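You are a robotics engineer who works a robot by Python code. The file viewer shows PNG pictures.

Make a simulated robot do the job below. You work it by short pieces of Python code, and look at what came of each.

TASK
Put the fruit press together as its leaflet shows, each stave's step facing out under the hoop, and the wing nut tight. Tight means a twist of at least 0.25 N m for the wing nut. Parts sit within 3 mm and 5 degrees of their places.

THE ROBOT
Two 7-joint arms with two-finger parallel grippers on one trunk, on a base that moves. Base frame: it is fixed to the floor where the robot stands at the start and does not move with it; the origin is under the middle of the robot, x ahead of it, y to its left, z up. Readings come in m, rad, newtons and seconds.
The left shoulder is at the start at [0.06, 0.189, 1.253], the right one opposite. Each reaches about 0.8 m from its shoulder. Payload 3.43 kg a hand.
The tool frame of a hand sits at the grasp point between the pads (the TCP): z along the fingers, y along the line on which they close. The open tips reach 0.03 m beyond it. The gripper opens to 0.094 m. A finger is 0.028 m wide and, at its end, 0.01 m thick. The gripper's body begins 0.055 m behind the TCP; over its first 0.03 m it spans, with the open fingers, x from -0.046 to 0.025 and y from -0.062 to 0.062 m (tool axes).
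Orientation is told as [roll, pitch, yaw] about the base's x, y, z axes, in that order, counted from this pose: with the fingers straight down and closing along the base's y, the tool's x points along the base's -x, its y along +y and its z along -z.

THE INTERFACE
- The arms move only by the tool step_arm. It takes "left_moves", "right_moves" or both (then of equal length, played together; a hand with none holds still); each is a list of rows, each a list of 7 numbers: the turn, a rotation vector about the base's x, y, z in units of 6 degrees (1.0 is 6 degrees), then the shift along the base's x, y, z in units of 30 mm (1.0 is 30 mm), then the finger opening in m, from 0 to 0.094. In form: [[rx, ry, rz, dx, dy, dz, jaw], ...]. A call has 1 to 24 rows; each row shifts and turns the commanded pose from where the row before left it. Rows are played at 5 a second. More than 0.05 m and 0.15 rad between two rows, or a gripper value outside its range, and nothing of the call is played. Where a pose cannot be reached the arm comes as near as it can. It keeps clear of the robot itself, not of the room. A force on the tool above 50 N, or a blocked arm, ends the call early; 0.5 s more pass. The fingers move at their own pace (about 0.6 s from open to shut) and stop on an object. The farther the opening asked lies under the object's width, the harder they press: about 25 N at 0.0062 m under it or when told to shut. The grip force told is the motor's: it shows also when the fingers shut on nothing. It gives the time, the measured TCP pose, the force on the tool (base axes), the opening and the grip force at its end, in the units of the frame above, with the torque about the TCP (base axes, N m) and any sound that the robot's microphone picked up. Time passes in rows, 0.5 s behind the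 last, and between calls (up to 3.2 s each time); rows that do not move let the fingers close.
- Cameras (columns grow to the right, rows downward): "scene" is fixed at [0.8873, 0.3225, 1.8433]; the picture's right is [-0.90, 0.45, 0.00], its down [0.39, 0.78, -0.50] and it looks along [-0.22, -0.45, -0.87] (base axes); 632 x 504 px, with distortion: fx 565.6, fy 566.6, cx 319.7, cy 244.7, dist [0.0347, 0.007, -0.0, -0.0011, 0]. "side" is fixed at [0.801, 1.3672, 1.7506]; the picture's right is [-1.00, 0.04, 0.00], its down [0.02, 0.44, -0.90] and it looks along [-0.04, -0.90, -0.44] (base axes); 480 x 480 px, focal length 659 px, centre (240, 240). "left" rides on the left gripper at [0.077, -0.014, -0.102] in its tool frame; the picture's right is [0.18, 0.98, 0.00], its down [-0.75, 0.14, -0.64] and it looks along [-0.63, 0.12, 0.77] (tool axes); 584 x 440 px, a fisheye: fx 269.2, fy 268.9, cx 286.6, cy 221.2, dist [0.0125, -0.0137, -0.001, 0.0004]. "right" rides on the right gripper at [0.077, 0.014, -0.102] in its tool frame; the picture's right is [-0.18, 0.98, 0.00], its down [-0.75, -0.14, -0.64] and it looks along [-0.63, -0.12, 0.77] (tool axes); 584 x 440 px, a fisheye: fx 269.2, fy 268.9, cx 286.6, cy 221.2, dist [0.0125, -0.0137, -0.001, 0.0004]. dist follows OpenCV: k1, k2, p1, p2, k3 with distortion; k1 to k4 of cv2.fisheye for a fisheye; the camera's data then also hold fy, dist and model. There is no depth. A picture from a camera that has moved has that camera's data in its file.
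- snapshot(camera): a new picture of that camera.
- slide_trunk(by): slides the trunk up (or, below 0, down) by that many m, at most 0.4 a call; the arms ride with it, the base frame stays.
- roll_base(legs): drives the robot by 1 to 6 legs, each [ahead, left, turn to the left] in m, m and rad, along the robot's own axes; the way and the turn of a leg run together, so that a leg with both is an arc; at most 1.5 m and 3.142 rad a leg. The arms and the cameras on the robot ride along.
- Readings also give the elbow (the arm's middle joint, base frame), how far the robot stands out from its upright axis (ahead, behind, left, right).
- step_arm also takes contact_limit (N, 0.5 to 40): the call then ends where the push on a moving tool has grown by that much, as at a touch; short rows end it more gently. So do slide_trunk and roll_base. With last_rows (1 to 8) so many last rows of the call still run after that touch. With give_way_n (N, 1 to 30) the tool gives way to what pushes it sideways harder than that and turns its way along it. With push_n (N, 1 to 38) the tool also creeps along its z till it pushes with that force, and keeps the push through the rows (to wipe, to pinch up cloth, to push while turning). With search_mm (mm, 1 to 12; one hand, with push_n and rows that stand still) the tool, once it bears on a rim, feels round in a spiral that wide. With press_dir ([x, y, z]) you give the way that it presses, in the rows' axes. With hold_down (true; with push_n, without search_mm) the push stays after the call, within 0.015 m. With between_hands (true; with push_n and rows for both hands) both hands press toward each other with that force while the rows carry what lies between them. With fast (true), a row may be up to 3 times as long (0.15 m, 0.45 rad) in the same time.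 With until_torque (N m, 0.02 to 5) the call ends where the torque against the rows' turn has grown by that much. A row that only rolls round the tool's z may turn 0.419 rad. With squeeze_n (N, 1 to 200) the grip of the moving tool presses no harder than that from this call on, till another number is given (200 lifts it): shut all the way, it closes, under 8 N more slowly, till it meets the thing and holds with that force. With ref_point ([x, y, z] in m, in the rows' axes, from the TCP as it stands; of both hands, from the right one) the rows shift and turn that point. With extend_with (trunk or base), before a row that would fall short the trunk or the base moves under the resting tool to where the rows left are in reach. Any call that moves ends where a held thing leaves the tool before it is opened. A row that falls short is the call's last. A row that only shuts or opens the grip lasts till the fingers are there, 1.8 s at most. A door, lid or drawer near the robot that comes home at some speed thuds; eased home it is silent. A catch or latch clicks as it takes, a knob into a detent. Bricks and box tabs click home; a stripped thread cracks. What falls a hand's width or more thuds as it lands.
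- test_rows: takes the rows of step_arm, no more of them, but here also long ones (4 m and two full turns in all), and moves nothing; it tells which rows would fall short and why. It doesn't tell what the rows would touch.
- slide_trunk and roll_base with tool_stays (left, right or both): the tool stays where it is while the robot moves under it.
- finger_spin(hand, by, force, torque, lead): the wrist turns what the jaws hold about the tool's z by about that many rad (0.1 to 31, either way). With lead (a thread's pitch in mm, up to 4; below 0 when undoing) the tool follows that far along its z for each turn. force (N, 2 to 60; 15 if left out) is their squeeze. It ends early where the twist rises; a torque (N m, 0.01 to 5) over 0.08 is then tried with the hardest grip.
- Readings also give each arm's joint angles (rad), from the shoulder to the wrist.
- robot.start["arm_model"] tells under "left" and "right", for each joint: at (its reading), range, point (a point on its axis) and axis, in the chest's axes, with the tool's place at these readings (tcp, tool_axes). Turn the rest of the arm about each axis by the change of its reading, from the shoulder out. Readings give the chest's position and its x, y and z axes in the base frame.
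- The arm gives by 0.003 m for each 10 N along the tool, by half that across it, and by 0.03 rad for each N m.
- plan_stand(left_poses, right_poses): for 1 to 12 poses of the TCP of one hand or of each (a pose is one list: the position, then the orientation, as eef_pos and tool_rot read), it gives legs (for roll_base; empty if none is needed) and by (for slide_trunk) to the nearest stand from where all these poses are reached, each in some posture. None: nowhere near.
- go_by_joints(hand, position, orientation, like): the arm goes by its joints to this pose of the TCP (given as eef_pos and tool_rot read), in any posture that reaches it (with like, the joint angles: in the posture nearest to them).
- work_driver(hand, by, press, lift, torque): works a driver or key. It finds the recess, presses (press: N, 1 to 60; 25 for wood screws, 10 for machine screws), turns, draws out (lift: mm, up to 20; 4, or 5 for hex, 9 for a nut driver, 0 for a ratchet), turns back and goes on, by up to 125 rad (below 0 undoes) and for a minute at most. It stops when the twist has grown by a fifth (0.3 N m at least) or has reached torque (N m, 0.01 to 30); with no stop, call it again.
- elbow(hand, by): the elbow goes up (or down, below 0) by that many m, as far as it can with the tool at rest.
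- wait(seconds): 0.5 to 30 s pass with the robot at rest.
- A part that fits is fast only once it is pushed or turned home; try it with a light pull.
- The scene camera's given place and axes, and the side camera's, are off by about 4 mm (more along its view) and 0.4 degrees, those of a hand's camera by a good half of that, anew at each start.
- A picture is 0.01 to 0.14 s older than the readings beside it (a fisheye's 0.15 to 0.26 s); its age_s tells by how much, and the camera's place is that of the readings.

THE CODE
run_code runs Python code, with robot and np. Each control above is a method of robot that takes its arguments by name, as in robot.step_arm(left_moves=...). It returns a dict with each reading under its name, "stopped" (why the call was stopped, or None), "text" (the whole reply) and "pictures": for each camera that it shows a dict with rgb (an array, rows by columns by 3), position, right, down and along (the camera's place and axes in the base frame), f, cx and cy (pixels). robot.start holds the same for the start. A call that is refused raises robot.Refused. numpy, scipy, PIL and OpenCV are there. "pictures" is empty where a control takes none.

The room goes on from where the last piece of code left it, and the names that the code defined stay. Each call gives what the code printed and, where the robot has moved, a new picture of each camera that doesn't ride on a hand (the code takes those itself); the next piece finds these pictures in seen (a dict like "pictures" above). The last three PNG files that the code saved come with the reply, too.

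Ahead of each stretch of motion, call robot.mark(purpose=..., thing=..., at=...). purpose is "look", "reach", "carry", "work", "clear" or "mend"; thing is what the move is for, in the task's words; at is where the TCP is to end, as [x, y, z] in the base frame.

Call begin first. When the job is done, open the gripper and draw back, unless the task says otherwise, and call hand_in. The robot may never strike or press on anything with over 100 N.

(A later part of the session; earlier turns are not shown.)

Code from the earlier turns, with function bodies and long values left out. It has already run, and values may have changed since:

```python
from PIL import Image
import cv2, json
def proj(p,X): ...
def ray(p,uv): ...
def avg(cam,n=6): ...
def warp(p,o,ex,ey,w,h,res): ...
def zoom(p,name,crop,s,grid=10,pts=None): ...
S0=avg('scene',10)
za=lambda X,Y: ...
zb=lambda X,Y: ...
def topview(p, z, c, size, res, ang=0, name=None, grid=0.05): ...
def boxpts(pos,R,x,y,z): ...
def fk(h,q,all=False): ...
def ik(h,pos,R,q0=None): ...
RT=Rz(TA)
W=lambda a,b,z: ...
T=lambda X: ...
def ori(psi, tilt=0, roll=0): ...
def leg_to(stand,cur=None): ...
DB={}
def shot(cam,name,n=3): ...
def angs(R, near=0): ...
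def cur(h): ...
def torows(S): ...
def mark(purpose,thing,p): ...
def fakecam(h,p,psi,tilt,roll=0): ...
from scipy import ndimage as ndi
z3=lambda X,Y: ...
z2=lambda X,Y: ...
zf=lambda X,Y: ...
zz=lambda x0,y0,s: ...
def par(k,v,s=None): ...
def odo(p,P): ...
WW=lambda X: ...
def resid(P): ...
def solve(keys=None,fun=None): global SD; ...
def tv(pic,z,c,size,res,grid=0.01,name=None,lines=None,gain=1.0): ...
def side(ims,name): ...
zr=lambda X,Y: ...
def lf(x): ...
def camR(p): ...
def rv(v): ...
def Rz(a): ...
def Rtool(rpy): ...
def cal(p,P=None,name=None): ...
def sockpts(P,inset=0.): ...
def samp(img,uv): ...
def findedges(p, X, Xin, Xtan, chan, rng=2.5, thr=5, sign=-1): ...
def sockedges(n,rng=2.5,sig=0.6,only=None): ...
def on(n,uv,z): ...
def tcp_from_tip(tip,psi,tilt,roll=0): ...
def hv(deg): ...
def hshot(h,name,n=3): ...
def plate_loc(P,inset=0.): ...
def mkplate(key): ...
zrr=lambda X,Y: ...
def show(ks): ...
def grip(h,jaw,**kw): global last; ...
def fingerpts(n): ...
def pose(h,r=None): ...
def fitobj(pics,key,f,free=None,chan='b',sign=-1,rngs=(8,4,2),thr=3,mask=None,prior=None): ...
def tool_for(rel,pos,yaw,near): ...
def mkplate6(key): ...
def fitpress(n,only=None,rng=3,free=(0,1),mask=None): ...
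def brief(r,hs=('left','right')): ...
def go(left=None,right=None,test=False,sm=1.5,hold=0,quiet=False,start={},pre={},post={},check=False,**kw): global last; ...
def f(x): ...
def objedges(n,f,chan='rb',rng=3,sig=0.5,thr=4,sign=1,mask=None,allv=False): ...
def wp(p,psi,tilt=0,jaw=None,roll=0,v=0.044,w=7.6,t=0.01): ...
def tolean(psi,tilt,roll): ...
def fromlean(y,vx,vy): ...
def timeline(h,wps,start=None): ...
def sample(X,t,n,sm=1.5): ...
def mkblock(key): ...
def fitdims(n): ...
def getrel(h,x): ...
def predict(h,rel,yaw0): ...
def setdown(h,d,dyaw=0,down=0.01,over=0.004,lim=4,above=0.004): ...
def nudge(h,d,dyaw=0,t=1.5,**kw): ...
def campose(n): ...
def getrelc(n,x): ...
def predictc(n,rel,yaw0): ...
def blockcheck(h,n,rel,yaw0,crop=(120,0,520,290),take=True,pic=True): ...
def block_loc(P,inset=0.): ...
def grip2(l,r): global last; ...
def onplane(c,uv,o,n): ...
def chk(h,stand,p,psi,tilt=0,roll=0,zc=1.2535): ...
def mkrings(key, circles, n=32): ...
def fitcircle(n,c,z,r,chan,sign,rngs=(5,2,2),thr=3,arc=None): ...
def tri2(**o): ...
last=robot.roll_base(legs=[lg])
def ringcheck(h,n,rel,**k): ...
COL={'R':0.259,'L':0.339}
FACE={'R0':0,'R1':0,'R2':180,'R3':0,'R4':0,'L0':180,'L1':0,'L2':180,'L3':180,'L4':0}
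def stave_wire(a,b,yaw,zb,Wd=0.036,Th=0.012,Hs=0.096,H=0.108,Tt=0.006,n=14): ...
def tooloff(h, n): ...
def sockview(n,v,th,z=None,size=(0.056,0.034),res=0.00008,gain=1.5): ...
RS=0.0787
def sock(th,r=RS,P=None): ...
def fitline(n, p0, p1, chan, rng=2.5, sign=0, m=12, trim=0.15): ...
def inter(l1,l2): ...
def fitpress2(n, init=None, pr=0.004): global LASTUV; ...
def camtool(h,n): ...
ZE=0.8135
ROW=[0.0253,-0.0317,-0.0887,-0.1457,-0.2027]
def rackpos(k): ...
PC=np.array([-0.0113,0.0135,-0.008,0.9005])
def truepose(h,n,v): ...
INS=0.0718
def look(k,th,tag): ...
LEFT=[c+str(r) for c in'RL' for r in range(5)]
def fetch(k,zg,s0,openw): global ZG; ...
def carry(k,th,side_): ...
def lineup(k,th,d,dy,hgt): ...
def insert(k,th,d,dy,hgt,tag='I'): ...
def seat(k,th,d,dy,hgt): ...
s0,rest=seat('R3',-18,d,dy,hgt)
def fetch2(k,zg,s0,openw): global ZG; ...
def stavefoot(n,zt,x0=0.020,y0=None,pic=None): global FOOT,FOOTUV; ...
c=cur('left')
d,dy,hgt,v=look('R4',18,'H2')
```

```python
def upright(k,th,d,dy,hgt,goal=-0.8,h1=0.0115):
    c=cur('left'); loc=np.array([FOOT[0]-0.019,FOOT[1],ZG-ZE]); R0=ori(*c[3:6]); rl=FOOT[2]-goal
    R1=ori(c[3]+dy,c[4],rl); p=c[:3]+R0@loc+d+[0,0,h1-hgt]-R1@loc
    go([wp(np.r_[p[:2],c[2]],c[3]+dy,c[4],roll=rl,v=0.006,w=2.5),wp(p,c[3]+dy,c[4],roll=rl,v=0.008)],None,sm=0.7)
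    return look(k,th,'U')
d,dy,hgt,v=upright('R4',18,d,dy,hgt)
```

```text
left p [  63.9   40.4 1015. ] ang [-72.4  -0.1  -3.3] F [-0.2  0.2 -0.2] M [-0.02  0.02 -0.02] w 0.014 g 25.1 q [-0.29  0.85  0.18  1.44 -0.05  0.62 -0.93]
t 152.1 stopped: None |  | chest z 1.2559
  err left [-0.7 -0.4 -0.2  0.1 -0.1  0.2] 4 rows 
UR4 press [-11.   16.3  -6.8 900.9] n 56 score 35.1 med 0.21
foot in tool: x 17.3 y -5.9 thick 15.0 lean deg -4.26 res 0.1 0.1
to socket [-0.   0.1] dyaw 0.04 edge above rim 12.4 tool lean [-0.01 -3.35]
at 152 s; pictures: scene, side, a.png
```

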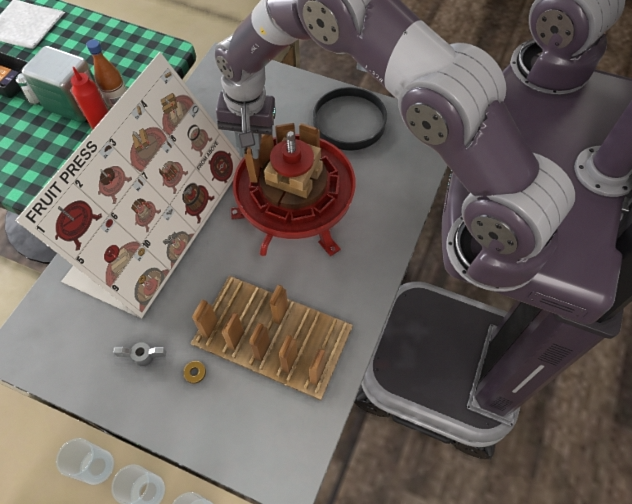

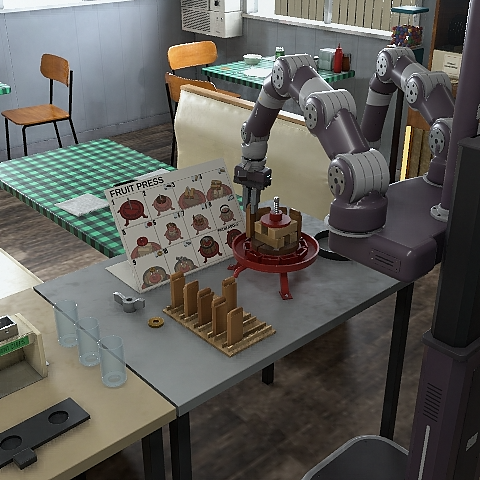

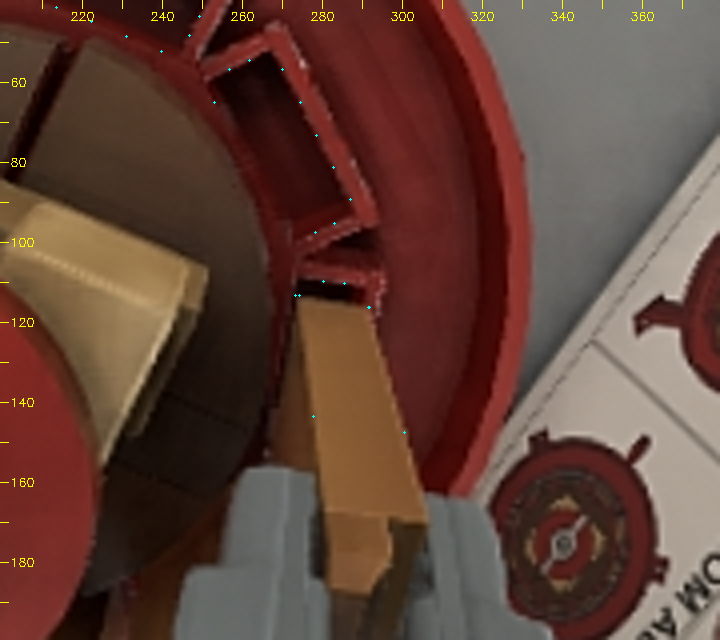

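```python
mark('carry','stave',sock(18)+[0,0,ZG+INS])
s0,rest=insert('R4',18,d,dy,hgt)
S7=shot('scene','S7',6)
def shift(a,b,box):
    x0,y0,x1,y1=box; A_=cv2.cvtColor(a['rgb'],cv2.COLOR_RGB2GRAY).astype(np.float32)[y0:y1,x0:x1]; B_=cv2.cvtColor(b['rgb'],cv2.COLOR_RGB2GRAY).astype(np.float32)[y0:y1,x0:x1]
    cc,wm=cv2.findTransformECC(A_,B_,np.eye(2,3,dtype=np.float32),cv2.MOTION_TRANSLATION); return round(cc,3),wm[:,2]
for nm,box in{'near-left corner':(305,378,335,405),'far-left corner':(185,335,205,352),'near right':(340,315,360,345),'L4':(305,348,330,385),'L0':(188,296,218,335)}.items(): print(nm,shift(S0,S7,box))
side([zoom(DB[n],None,(230,80,350,240),4,10) for n in('GR3','GR4')],'b.png')
```

```text
left p [ 63.6  39.6 988.1] ang [-72.5   0.2  -3.8] F [0.7 1.5 0.8] M [ 0.06 -0.07 -0.05] w 0.014 g 25.1 q [-0.3   0.9   0.21  1.41 -0.07  0.57 -0.91]
t 154.6 stopped: stopped in row 9 (left hand): the force on the tool changed by as much as was asked; the commanded pose now lies on the row's line, as far along as the tool got |  | chest z 1.2559
  err left [-0.3 -0.8  5.8 -0.2  0.3 -0.5] 9 rows 
IR4 press [-10.6  15.   -8.7 900.6] n 54 score 30.6 med 0.27
above floor 0.2 tool r,t [77.6  0.9]
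near-left corner (0.995, array([-0.0037, -0.0296], dtype=float32))
far-left corner (0.995, array([ 0.0512, -0.0431], dtype=float32))
near right (0.429, array([0.0324, 0.0111], dtype=float32))
L4 (0.933, array([-0.1516,  0.5354], dtype=float32))
L0 (0.986, array([-0.0782,  0.1046], dtype=float32))
at 155 s; pictures: scene, side, a.png, b.png
```

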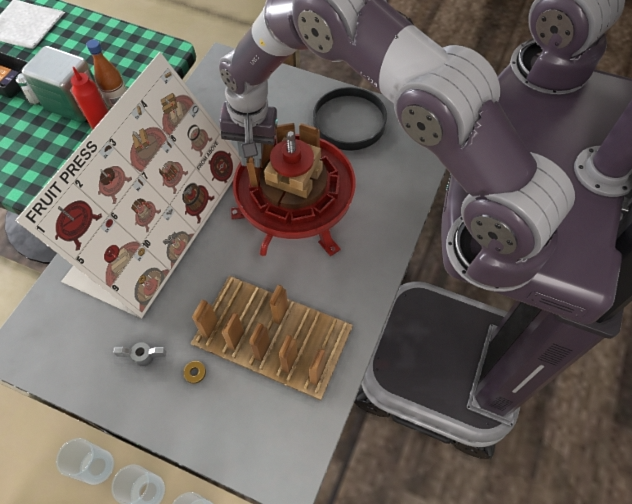

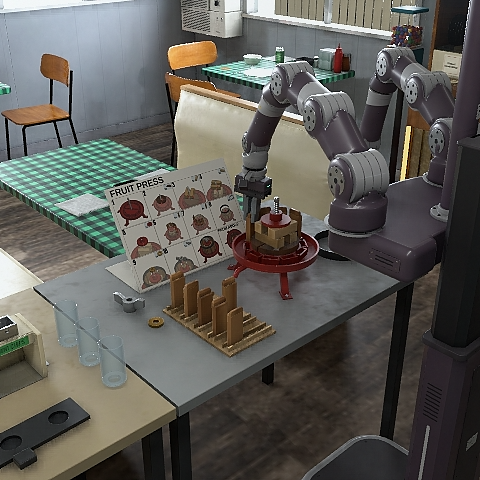

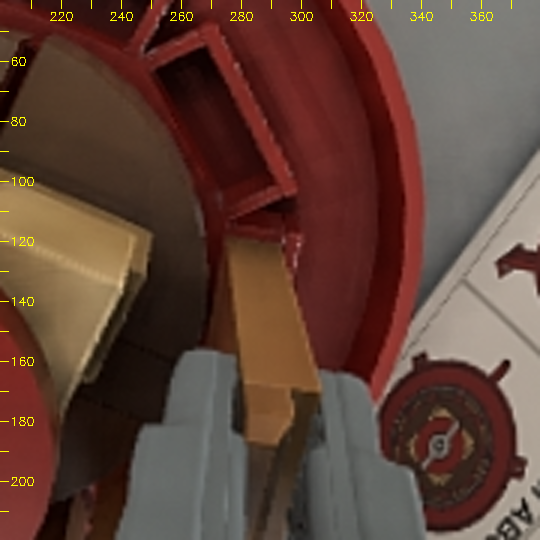

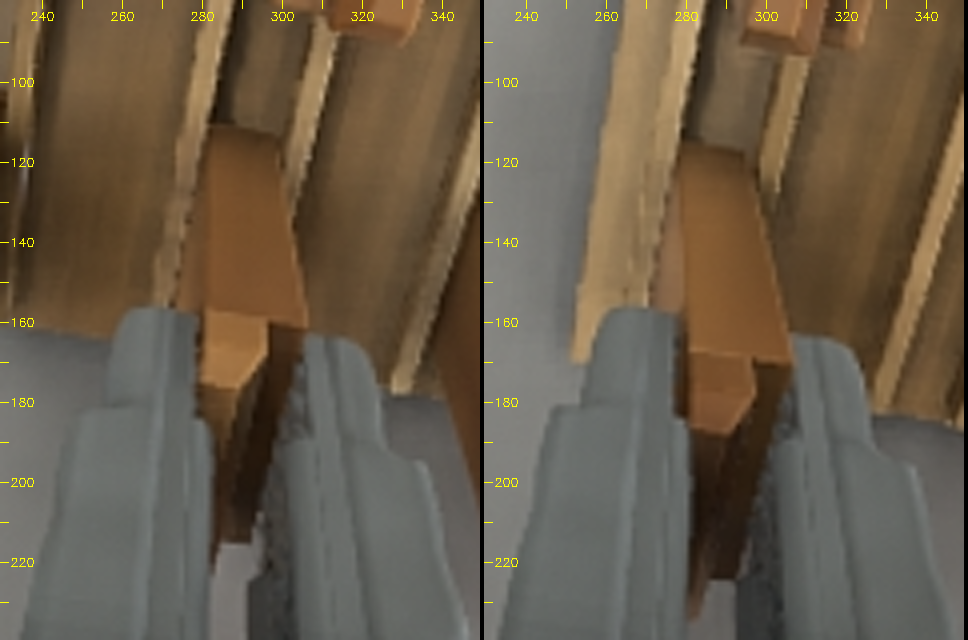

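```python
def findstave(n,k,show=None):
    c=cal(n); rgb=DB[n]['rgb'].astype(float); ch=(rgb[...,0]-rgb[...,1])/(rgb[...,0]+rgb[...,1]+8); M=np.clip((ch-0.125)/0.04,-1,1)
    s=1 if FACE[k]==0 else -1; c0=rackpos(k)
    box=lambda u0,u1,v,z0,z1,v1=None,u2=None:[(s*u,vv*q,z) for q in(-1,1) for u,vv,z in[(u0,v,z0),(u1,v,z0),(u0,v1 or v,z1),(u1 if u2 is None else u2,v1 or v,z1)]]
    parts=[np.array(box(-.007,.007,.019,0.8135,0.904)),np.array(box(-.007,.0015,.019,0.904,0.909)),np.array(box(-.007,.0015,.019,0.909,0.914,0.0165,-0.002))]
    uv0=proj(c,WW(np.concatenate(parts)+c0)); x0,y0=np.maximum(uv0.min(0).astype(int)-22,0); x1,y1=uv0.max(0).astype(int)+22; S=4
    Mc=cv2.resize(M[y0:y1,x0:x1],None,fx=S,fy=S,interpolation=cv2.INTER_LINEAR)
    def mask(d):
        m=np.zeros(Mc.shape,np.uint8)
        for P_ in parts:
            uv=(proj(c,WW(P_+c0+[d[0],d[1],0]))-[x0,y0]+.5)*S-.5; cv2.fillConvexPoly(m,cv2.convexHull(np.round(uv*16).astype(np.int32)),1,shift=4)
        return m
    best=(0,0)
    for st_,r in((0.002,4),(0.0005,4),(0.00025,2)):
        cand=[(best[0]+i*st_,best[1]+j*st_) for i in range(-r,r+1) for j in range(-r,r+1)]; sc=[(Mc*mask(d)).sum() for d in cand]; best=cand[int(np.argmax(sc))]
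    m=mask(best); q=(Mc*m).sum()/m.sum()
    if show:
        im=cv2.resize(DB[n]['rgb'][y0:y1,x0:x1],None,fx=S,fy=S,interpolation=cv2.INTER_CUBIC); im[(cv2.dilate(m,np.ones((3,3),np.uint8))-m)>0]=(0,255,255); Image.fromarray(im).save(show)
    print(k,'found at',np.round((c0[:2]+best)*1000,1),'offset',np.round(np.array(best)*1000,1),'quality',round(q,2)); return c0+[best[0],best[1],0],q
findstave('L20','R0','a.png'); findstave('L20','R1'); findstave('L20','R2','b.png');
```

```text
R0 found at [ 23.8 259.8] offset [-1.5  0.8] quality 0.75
R1 found at [-32.4 259.2] offset [-0.8 -0.2] quality 0.83
R2 found at [-87.4 260.8] offset [1.2 1. ] quality 0.88
at 155 s; pictures: a.png, b.png
```

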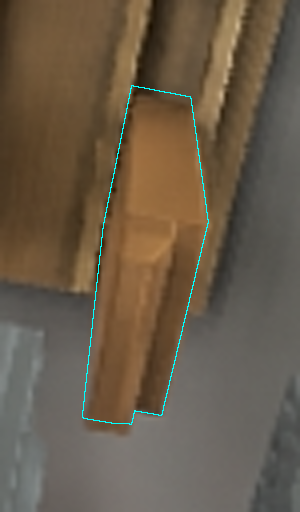

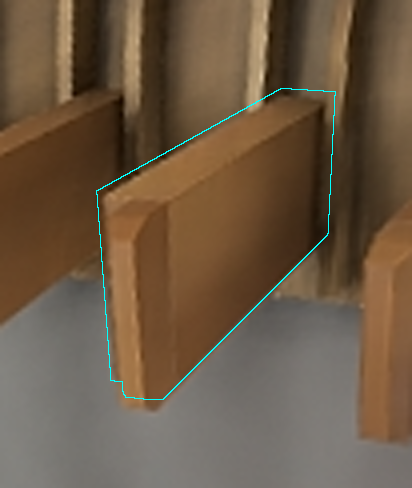

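```python
def findstave(n,k,show=None):
    c=cal(n); rgb=DB[n]['rgb'].astype(float); ch=(rgb[...,0]-rgb[...,1])/(rgb[...,0]+rgb[...,1]+25); M=np.clip((ch-0.125)/0.03,-1,1)
    s=1 if FACE[k]==0 else -1; c0=rackpos(k)
    box=lambda u0,u1,v,z0,z1,u2=None:[(s*u,v*q,z) for q in(-1,1) for u,z in[(u0,z0),(u1,z0),(u0,z1),(u1 if u2 is None else u2,z1)]]
    parts=[np.array(box(-.007,.007,.019,0.8135,0.904)),np.array(box(-.007,.0015,.019,0.904,0.909)),np.array(box(-.007,.0015,.019,0.909,0.914,-0.002))]
    uv0=proj(c,WW(np.concatenate(parts)+c0)); x0,y0=np.maximum(uv0.min(0).astype(int)-22,0); x1,y1=uv0.max(0).astype(int)+22; S=4
    Mc=cv2.resize(M[y0:y1,x0:x1],None,fx=S,fy=S,interpolation=cv2.INTER_LINEAR)
    def mask(d):
        m=np.zeros(Mc.shape,np.uint8)
        for P_ in parts:
            uv=(proj(c,WW(P_+c0+[d[0],d[1],0]))-[x0,y0]+.5)*S-.5; cv2.fillConvexPoly(m,cv2.convexHull(np.round(uv*16).astype(np.int32)),1,shift=4)
        return m
    best=(0,0)
    for st_,r in((0.002,4),(0.0005,4),(0.00025,2)):
        cand=[(best[0]+i*st_,best[1]+j*st_) for i in range(-r,r+1) for j in range(-r,r+1)]; sc=[(Mc*mask(d)).sum() for d in cand]; best=cand[int(np.argmax(sc))]
    m=mask(best); q=(Mc*m).sum()/m.sum()
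    if show:
        im=cv2.resize(DB[n]['rgb'][y0:y1,x0:x1],None,fx=S,fy=S,interpolation=cv2.INTER_CUBIC); im[(cv2.dilate(m,np.ones((3,3),np.uint8))-m)>0]=(0,255,255); Image.fromarray(im).save(show)
    print(k,'found at',np.round((c0[:2]+best)*1000,1),'offset',np.round(np.array(best)*1000,1),'quality',round(q,2)); return c0+[best[0],best[1],0],q
def fetch(k,zg,s0,openw):
    global ZG
    g=rackpos(k)+[0,0,zg]; p0=s0[:3]
    w=[wp(p0+[0,0,0.036],s0[3],s0[4],roll=s0[5],t=1.6)]
    d=g[:2]-p0[:2]; s=np.clip((PC[:2]-p0[:2])@d/(d@d),0,1); near=np.linalg.norm(p0[:2]+s*d-PC[:2])<0.06
    if near and s>0.02:
        m=p0[:2]+d*max(s-0.045/np.linalg.norm(d),0.05); m2=p0[:2]+d*(s+0.05/np.linalg.norm(d))
        w+=[wp((*m,1.092),s0[3]+(-90-s0[3])*0.2,0),wp((*m2,1.092),s0[3]+(-90-s0[3])*0.5,0,0.034)]
    else:
        m=p0[:2]+d*0.15; m2=p0[:2]+d*0.5; w+=[wp((*m,1.048),s0[3]+(-90-s0[3])*0.15,0),wp((*m2,1.04),s0[3]+(-90-s0[3])*0.55,0,0.034)]
    m3=g[:2]-d/np.linalg.norm(d)*0.02
    w+=[wp((*m3,1.005),-90.4+(s0[3]+90)*0.05,0,0.034),wp((*g[:2],0.985),-90.4,0,v=0.03),wp((*g[:2],0.964),-90.4,0,v=0.02)]
    mark('reach','stave',g)
    go(w,None,check=True,start={'left':s0},pre={'left':openw},sm=1.2)
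    assert last['stopped'] is None
    n='P'+k; hshot('left',n); X,q=findstave(n,k,'b.png'); assert q>0.55
    p,R=camtool('left',n); c=cur('left'); dd=X-p; dd[2]=0; dz=zg-(p[2]+c[2])/2; print('correct by',np.round(dd[:2]*1000,1)); assert np.linalg.norm(dd)<0.009
    go([wp(c[:3]+dd+[0,0,-0.012],-90.4,0,v=0.02),wp(c[:3]+dd+[0,0,dz],-90.4,0,v=0.02)],None,post={'left':0.0},sm=0.9)
    n='G'+k; hshot('left',n); p,R=camtool('left',n); ZG=0.3*zg+0.35*p[2]+0.35*cur('left')[2]
    print('grip z',round(ZG,4))
    assert last['stopped'] is None and 0.012<last['left_gripper_width']<0.0138
    return n
n=fetch('L1',0.926,s0,0.026)
d,dy,hgt,v=carry('L1',54,'back')
```

```text
left p [-28.2 341.7 964.8] ang [-90.3  -0.2   0.2] F [-0.6 -0.   0.6] M [-0.02  0.04  0.03] w 0.0338 g 0.1 q [ 0.43  0.77  0.35  1.61  0.01  0.4  -2.01]
t 158.4 stopped: None |  | chest z 1.2557
  err left [ 3.   2.3  0.8  0.1 -0.2  0.2] 12 rows 
L1 found at [-30.7 339.9] offset [0.5 0.5] quality 0.58
correct by [-3.7  0.5]
left p [-33.9 342.4 924.3] ang [-90.4  -0.2  -0.1] F [0.7 1.1 0.8] M [ 0.   -0.06  0.02] w 0.0131 g 25.3 q [ 0.43  0.86  0.39  1.57  0.01  0.32 -2.02]
t 159.9 stopped: None |  | chest z 1.2557
  err left [-2.   0.2 -2.   0.  -0.2 -0.1] 3 rows 
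grip z 0.9248
left p [  36.2   77.1 1027.5] ang [-36.6   0.2   0.3] F [ 0.6  0.4 -0.8] M [ 0.01 -0.01  0.  ] w 0.013 g 25.1 q [-0.22  0.72  0.28  1.52  0.01  0.63 -0.43]
t 163.7 stopped: None |  | chest z 1.256
  err left [ 0.2 -0.5  2.6 -0.1  0.2  0.3] 14 rows 
HL1 press [-11.7  17.2  -8.2 899.7] n 52 score 34.9 med 0.22
foot in tool: x 18.4 y 0.3 thick 14.0 lean deg -0.18 res 0.1 0.25
to socket [-0.1  3.2] dyaw 0.17 edge above rim 14.8 tool lean [0.3  0.32]
at 164 s; pictures: scene, side, b.png, a.png
```

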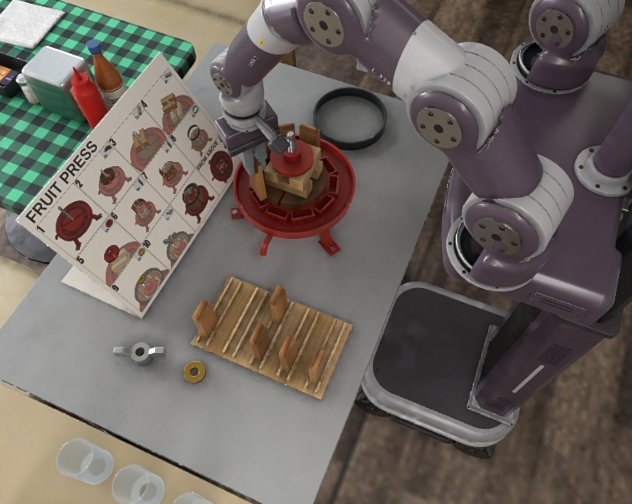

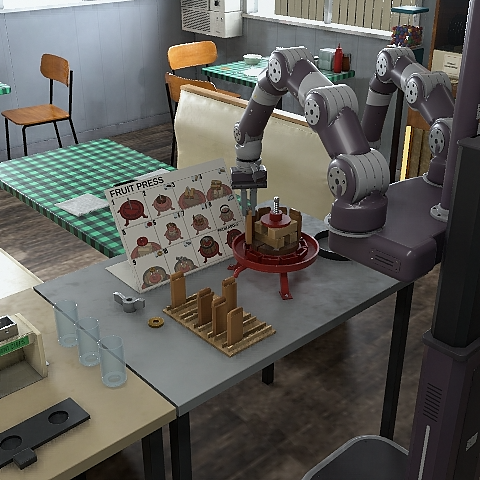

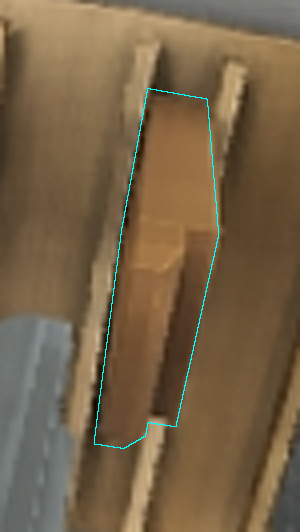

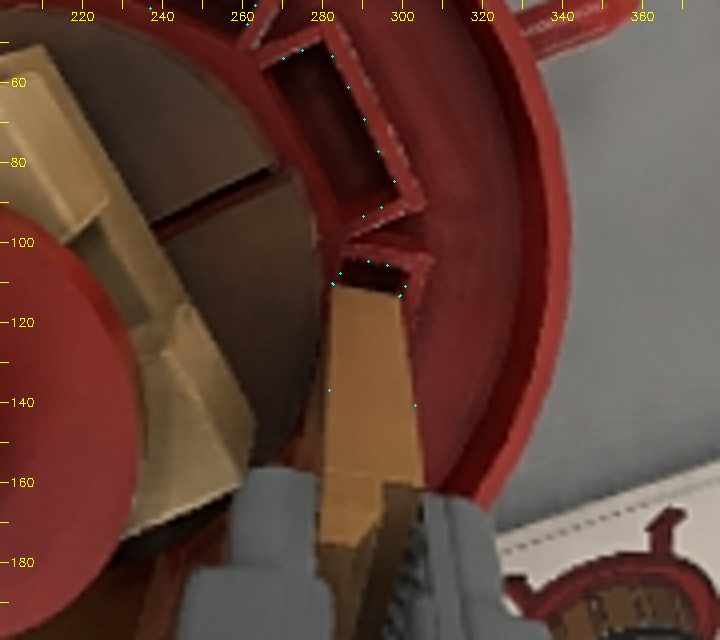

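```python
def lineup(k,th,d,dy,hgt):
    assert np.linalg.norm(d)<0.008 and abs(dy)<2.5 and 0.007<hgt<0.022
    out=1 if FACE[k]==0 else -1; diag=abs(th) in(54,126); c=cur('left')
    rl=FOOT[2]+out*(1.5 if diag else 0.0)
    if not diag and abs(rl-c[5])<1.2: rl=c[5]
    loc=np.array([FOOT[0]-0.019,FOOT[1],ZG-ZE]); p=c[:3]+ori(*c[3:6])@loc+d-ori(c[3]+dy,c[4],rl)@loc
    go([wp(p+[0,0,-0.002],c[3]+dy,c[4],roll=rl,v=0.005),wp(p+[0,0,-(hgt-0.006)],c[3]+dy,c[4],roll=rl,v=0.005)],None,sm=0.5,quiet=True)
    return look(k,th,'J')
s0,rest=seat('L1',54,d,dy,hgt)
```

```text
JL1 press [-10.4  14.9  -8.3 901.2] n 55 score 34.9 med 0.25
foot in tool: x 18.2 y 0.6 thick 14.1 lean deg 0.33 res 0.1 0.15
to socket [-0.1 -2.5] dyaw 0.11 edge above rim 5.8 tool lean [0.15 0.98]
left p [ 36.6  80.6 996.8] ang [-36.6   0.2   1.1] F [ 0.5  0.3 -0.7] M [0.   0.04 0.  ] w 0.013 g 24.7 q [-0.2   0.79  0.3   1.48  0.03  0.59 -0.46]
t 166.9 stopped: stopped in row 8 (left hand): the force on the tool changed by as much as was asked; the commanded pose now lies on the row's line, as far along as the tool got |  | chest z 1.256
  err left [ 1.1 -0.7  4.9  0.1  0.1  0.1] 8 rows 
IL1 press [-10.9  14.7  -8.7 901.1] n 56 score 30.7 med 0.28
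above floor -0.1 tool r,t [80.8 -0.2]
at 167 s; pictures: scene, side, a.png
```

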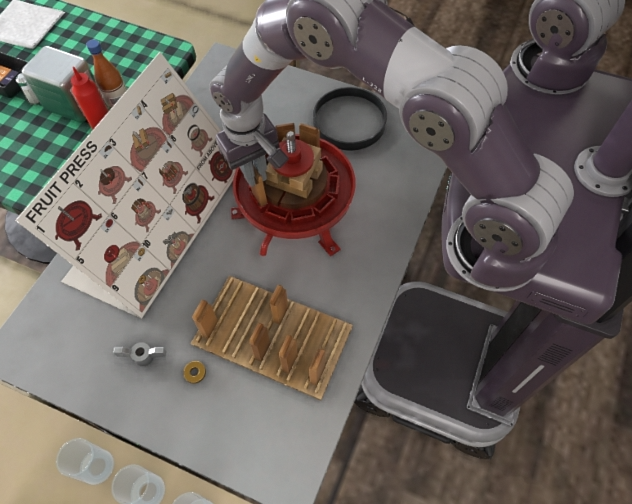

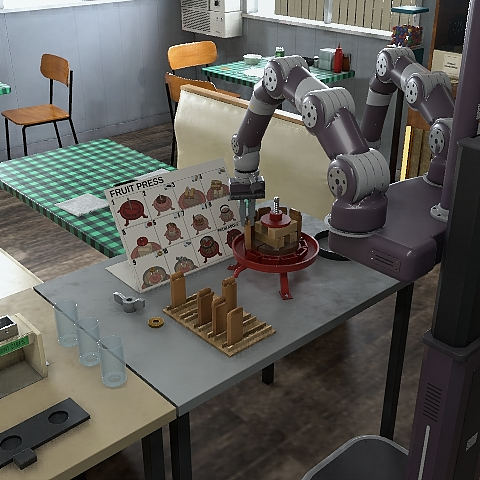

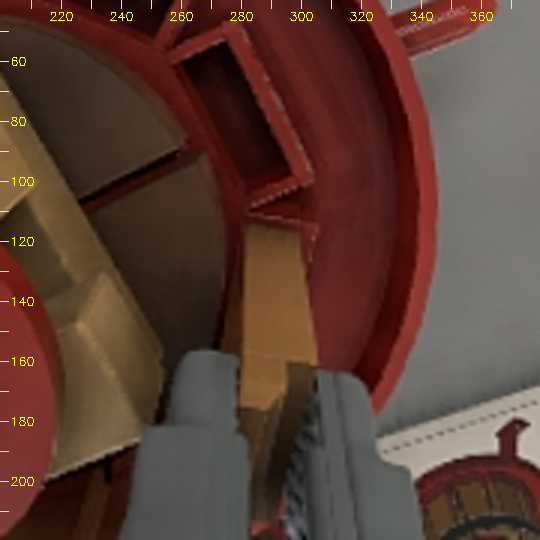

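```python
print(cur('left'),cur('right'))
print(LEFT, FACE, s0)
```

```text
[  0.0366   0.0806   0.9968 -36.568    0.1719   1.0886   0.    ] [-0.0264 -0.3599  0.9212 -0.0133  0.2865  0.2292  0.03  ]
['R2', 'L0', 'L2', 'L3', 'L4'] {'R0': 0, 'R1': 0, 'R2': 180, 'R3': 0, 'R4': 0, 'L0': 180, 'L1': 0, 'L2': 180, 'L3': 180, 'L4': 0} [  0.037    0.0783   0.9965 -36.568    0.1719   1.0886   0.    ]
at 167 s; pictures: none, as the robot has not moved
```

```python
print(ROW,COL,INS,ZE,ZG,PC,RS)
shot('scene','S_a'); shot('side','D_a'); hshot('left','L_a')
from PIL import Image
Image.fromarray(DB['S_a']['rgb']).resize((1264,1008),Image.LANCZOS).save('a.png')
Image.fromarray(DB['L_a']['rgb']).resize((1168,880),Image.LANCZOS).save('b.png')
```

```text
[0.0253, -0.0317, -0.0887, -0.1457, -0.2027] {'R': 0.259, 'L': 0.339} 0.0718 0.8135 0.9247867046682321 [-0.0113  0.0135 -0.008   0.9005] 0.0787
at 167 s; pictures: a.png, b.png
```

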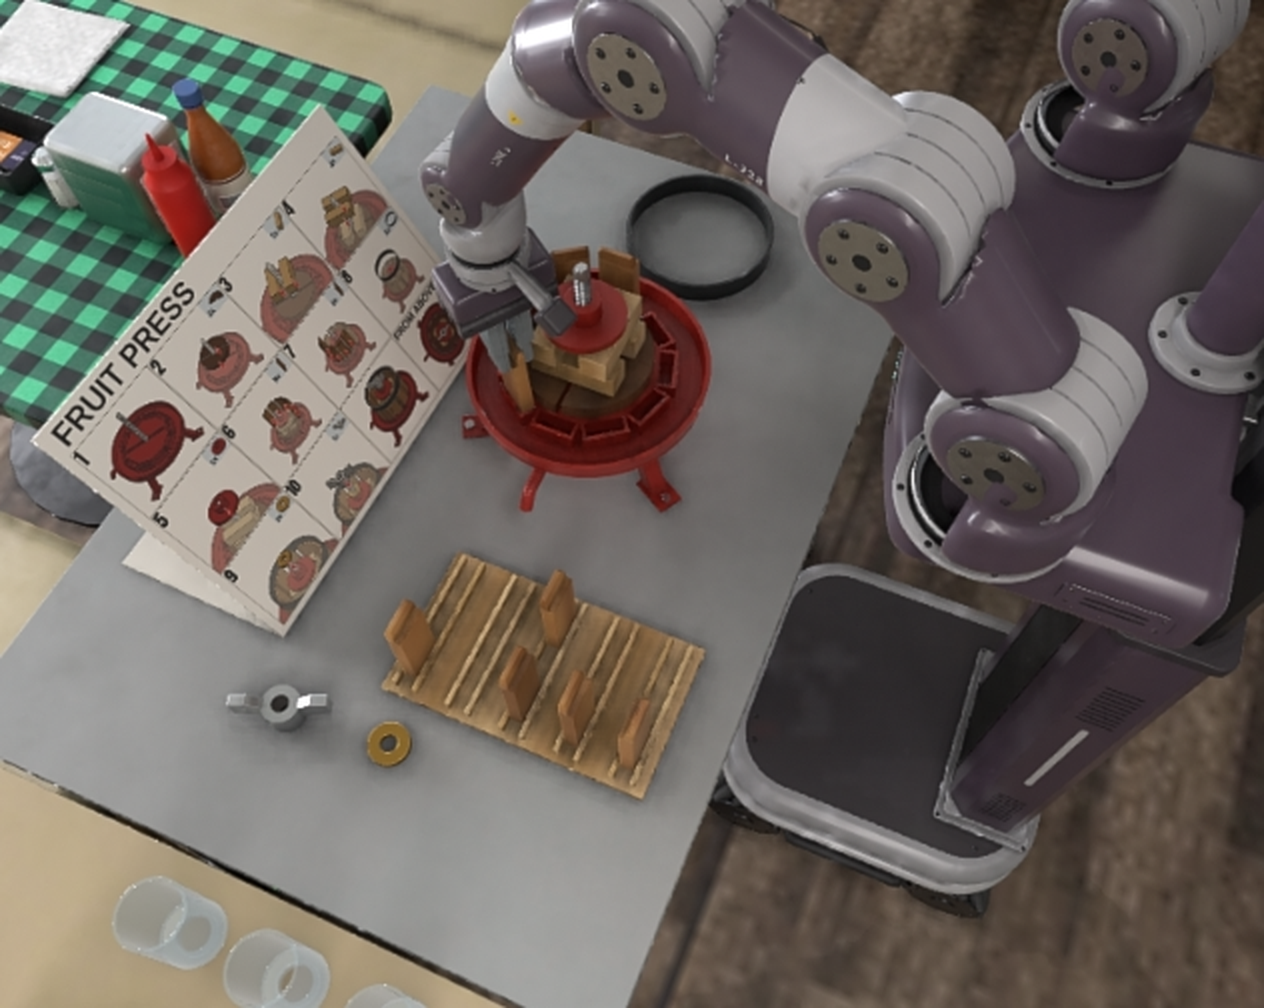

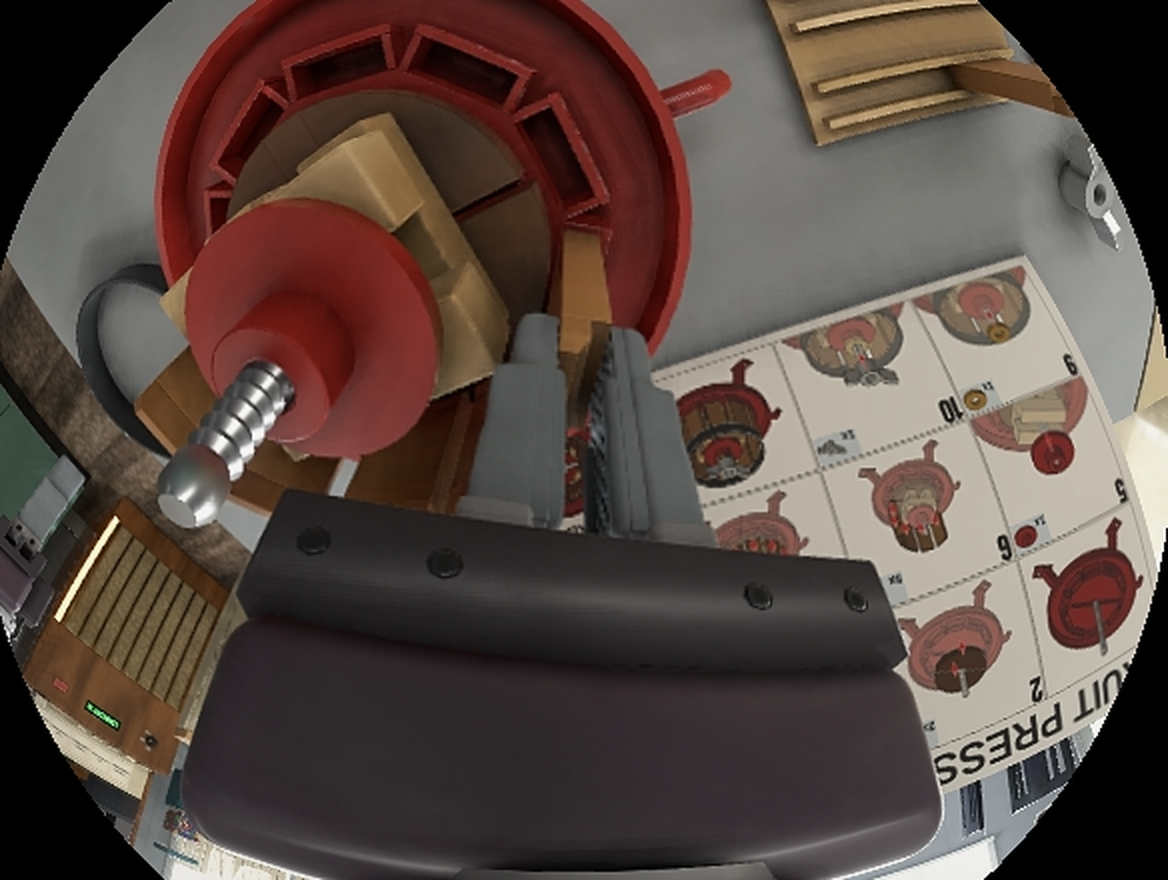

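```python
n=fetch('R2',0.926,s0,0.017)
zoom(DB[n],'a.png',(200,40,380,260),3,10)
```

```text
left p [-89.  261.5 962.4] ang [-90.1  -0.1   0.4] F [-0.3 -0.  -0.3] M [-0.01 -0.    0.01] w 0.0339 g 0.0 q [ 0.28  0.56  0.55  1.86  0.    0.17 -1.86]
t 170.8 stopped: None |  | chest z 1.2548
  err left [-0.3  1.7 -1.6  0.3 -0.1  0.4] 12 rows 
R2 found at [-87.2 261.8] offset [1.5 2. ] quality 0.73
correct by [1.  1.9]
left p [-88.  263.2 927.5] ang [-90.5   0.1   0.1] F [-0.4  0.8  1. ] M [-0.03  0.05  0.02] w 0.0134 g 25.3 q [ 0.28  0.67  0.58  1.79 -0.01  0.1  -1.85]
t 172.3 stopped: None |  | chest z 1.2548
  err left [-0.  -0.2  2.  -0.1  0.1  0.1] 3 rows 
grip z 0.9271
at 172 s; pictures: scene, side, b.png, a.png
```

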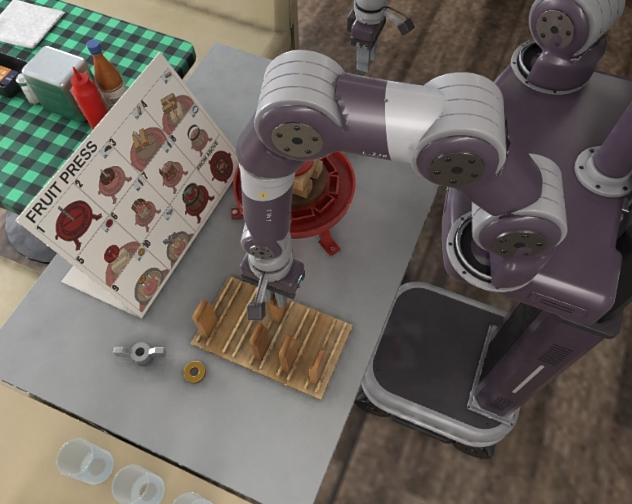

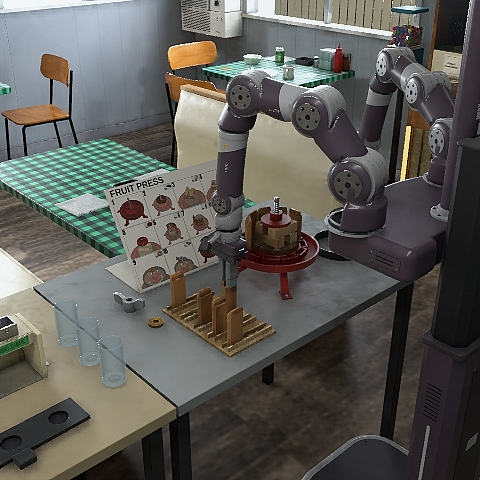

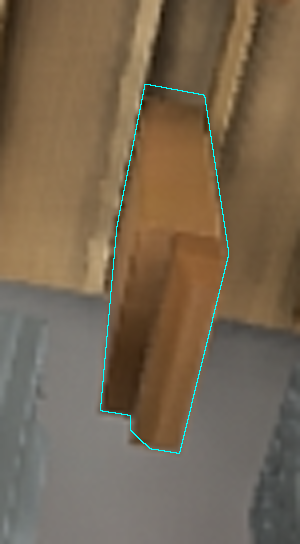

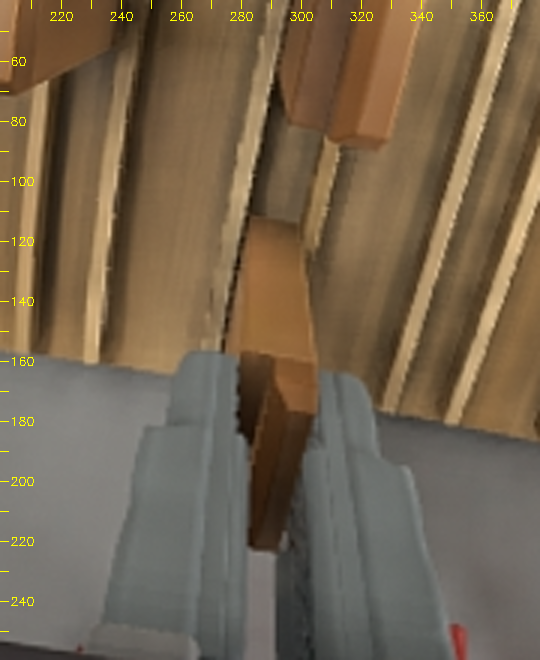

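```python
PLACED=[-90,-54,-18,18,54]
def rect(c,ang,hx,hy):
    u=hv(ang)[:2]; v=np.array([-u[1],u[0]]); return np.array([c[:2]+u*i*hx+v*j*hy for i,j in((1,1),(1,-1),(-1,-1),(-1,1))])
def dense(P,m=8): return np.concatenate([np.linspace(P[i],P[(i+1)%4],m,endpoint=False) for i in range(4)])
def clear_path(S,k):
    S=np.concatenate([np.linspace(S[i],S[i+1],4,endpoint=False) for i in range(len(S)-1)]+[S[-1:]])
    rmin=9;dmin=9;drack=9
    for x in S:
        P=dense(rect(x,x[3],0.019,0.007)); zf=x[2]-(ZG-ZE)
        if zf<0.985: 
            rmin=min(rmin,np.linalg.norm(P-PC[:2],axis=1).min())
            for t in PLACED:
                Q=dense(rect(sock(t),t+90,0.019,0.007)); dmin=min(dmin,np.linalg.norm(P[:,None]-Q[None],axis=2).min())
        if zf<0.918:
            for q in LEFT:
                if q!=k: Q=dense(rect(rackpos(q),90,0.019,0.007)); drack=min(drack,np.linalg.norm(P[:,None]-Q[None],axis=2).min())
    zt=[x[2]-(ZG-ZE) for x in S if np.linalg.norm(x[:2]-PC[:2])<0.155]
    print('min r',round(rmin*1e3,1),'to placed',round(dmin*1e3,1),'to rack staves',round(drack*1e3,1),'foot z over tray',round(min(zt),4)); return rmin,dmin,drack
def carry(k,th,side_,test=False):
    c=cur('left'); zh=ZG+INS+0.0153+0.013; ps=((th-FACE[k]+180)%360-180)-90+np.degrees(PC[2])
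    if ps>60: ps-=360
    zt_=zh+0.012; w=[wp(c[:3]+[0,0,0.028],c[3],0,v=0.025)]
    w.append(wp((c[0]+(-0.01 if k=='L0' else 0),0.24 if k[0]=='R' else 0.27,max(zt_,ZG+0.114)),c[3]+(ps-c[3])*0.08,0))
    thu=th%360
    angs_=[180] if thu>200 else ([150] if thu>180 else [])
    for i,a in enumerate(angs_): w.append(wp(sock(a,0.108)+[0,0,zt_],c[3]+(ps-c[3])*0.6,0))
    lead=-8 if thu>150 else 0
    w+=[wp(sock(th+lead,0.103 if lead else 0.115)+[0,0,zt_],ps+lead*0.5,0),wp(sock(th,RS+0.001)+[0,0,zt_-0.002],ps,0,v=0.025),wp(sock(th,RS+0.001)+[0,0,zh],ps,0,v=0.012)]
    SS=go(w,None,test=True,sm=1.2); r=clear_path(SS['left'],k)
    if test: return
    assert r[0]>0.071 and r[1]>0.005 and r[2]>0.01
    mark('carry','stave',sock(th)+[0,0,ZG+INS])
    go(w,None,check=True,sm=1.2); LEFT.remove(k)
    assert last['stopped'] is None
    return look(k,th,'H')
d,dy,hgt,v=carry('R2',-126,'front')
Image.fromarray(DB['HR2']['rgb']).resize((1168,880),Image.LANCZOS).save('b.png')
```

```text
14 rows: every row is in reach
min r 72.7 to placed 8.5 to rack staves 38.6 foot z over tray 0.9136
left p [ -59.3  -49.6 1025.6] ang [-36.5   0.1  -0.3] F [-0.5  1.  -0.5] M [ 0.    0.   -0.01] w 0.0133 g 24.8 q [-0.58  0.59  0.38  1.64 -0.01  0.52 -0.04]
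t 176.4 stopped: None |  | chest z 1.255
  err left [-0.6  1.  -1.6  0.   0.1 -0.3] 14 rows 
HR2 press [-12.3  14.1  -7.3 900.8] n 58 score 37.7 med 0.22
foot in tool: x 17.4 y 3.8 thick 14.6 lean deg 2.57 res 0.1 0.1
to socket [-3.8 -0.7] dyaw 0.14 edge above rim 10.0 tool lean [ 0.12 -0.35]
at 176 s; pictures: scene, side, a.png, b.png
```

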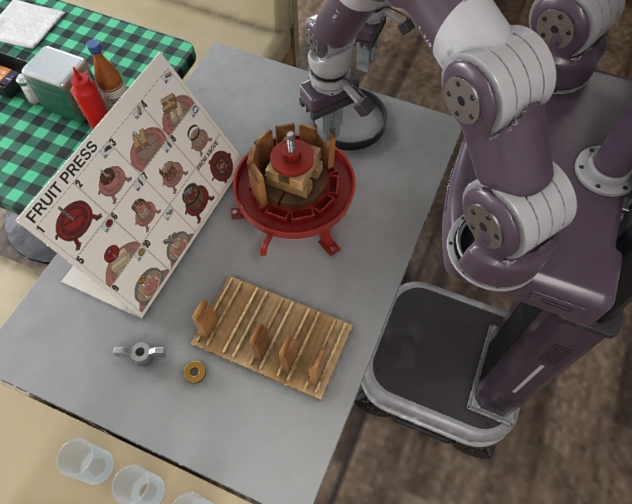

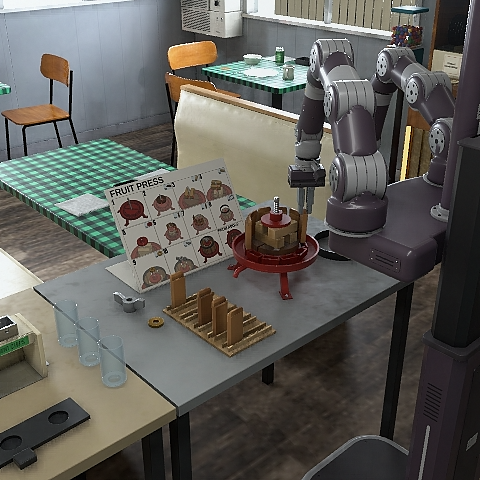

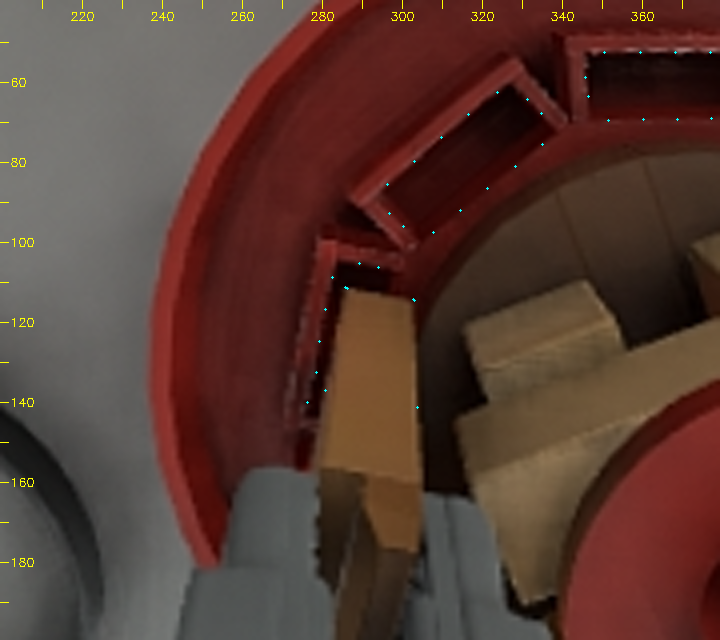

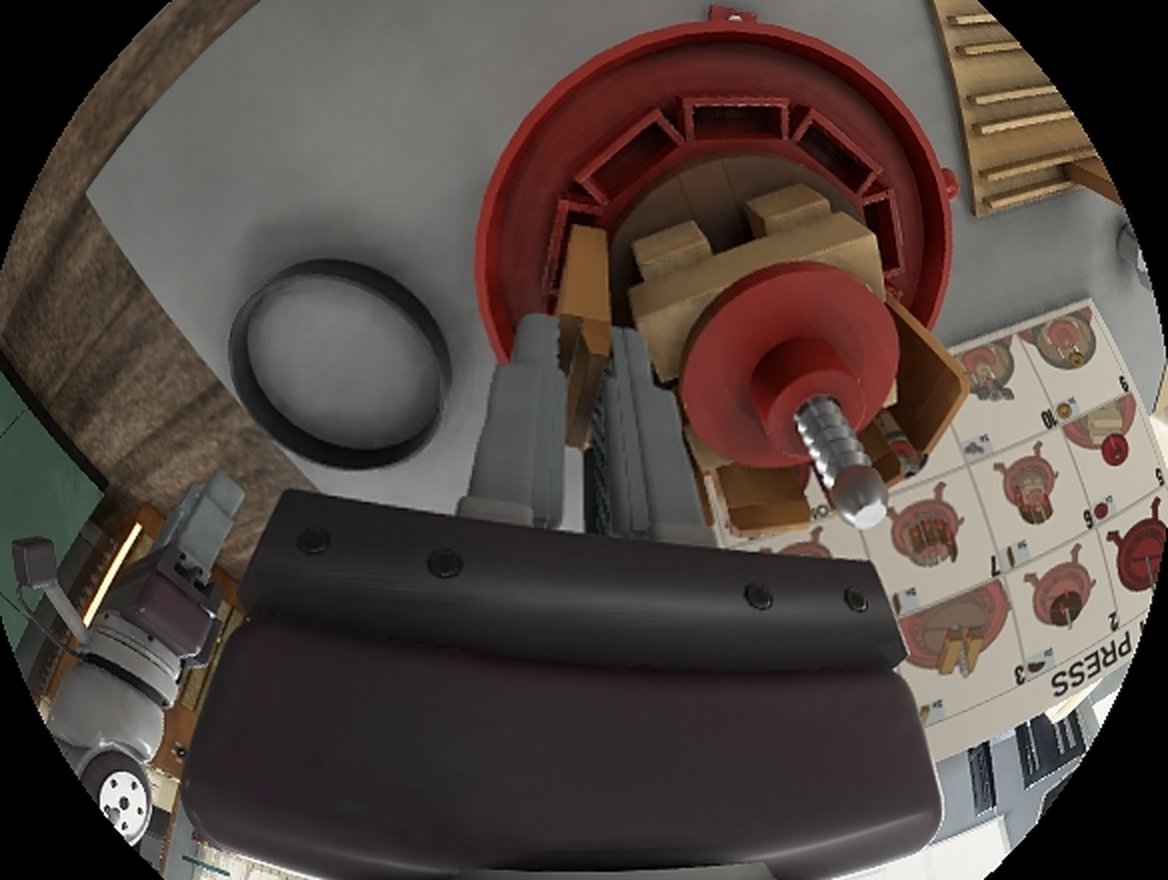

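```python
s0,rest=seat('R2',-126,d,dy,hgt)
```

```text
JR2 press [-12.3  14.8  -6.5 900.1] n 54 score 33.3 med 0.25
foot in tool: x 17.4 y 3.8 thick 14.7 lean deg 2.59 res 0.1 0.1
to socket [-0.2  0.3] dyaw 0.23 edge above rim 8.0 tool lean [-0.01  0.9 ]
left p [-60.6 -48.9 999.9] ang [-36.   -0.1   0.9] F [0.1 0.8 0.2] M [-0.03 -0.04 -0.03] w 0.0133 g 24.6 q [-0.57  0.64  0.41  1.63  0.04  0.46 -0.09]
t 179.7 stopped: stopped in row 9 (left hand): the force on the tool changed by as much as was asked; the commanded pose now lies on the row's line, as far along as the tool got |  | chest z 1.2549
  err left [-1.  -0.9  6.9  0.3  0.  -0.1] 9 rows 
IR2 press [-12.8  14.8  -7.6 903.8] n 49 score 29.9 med 0.24
above floor -2.0 tool r,t [79.8 -1.4]
at 180 s; pictures: scene, side, a.png
```

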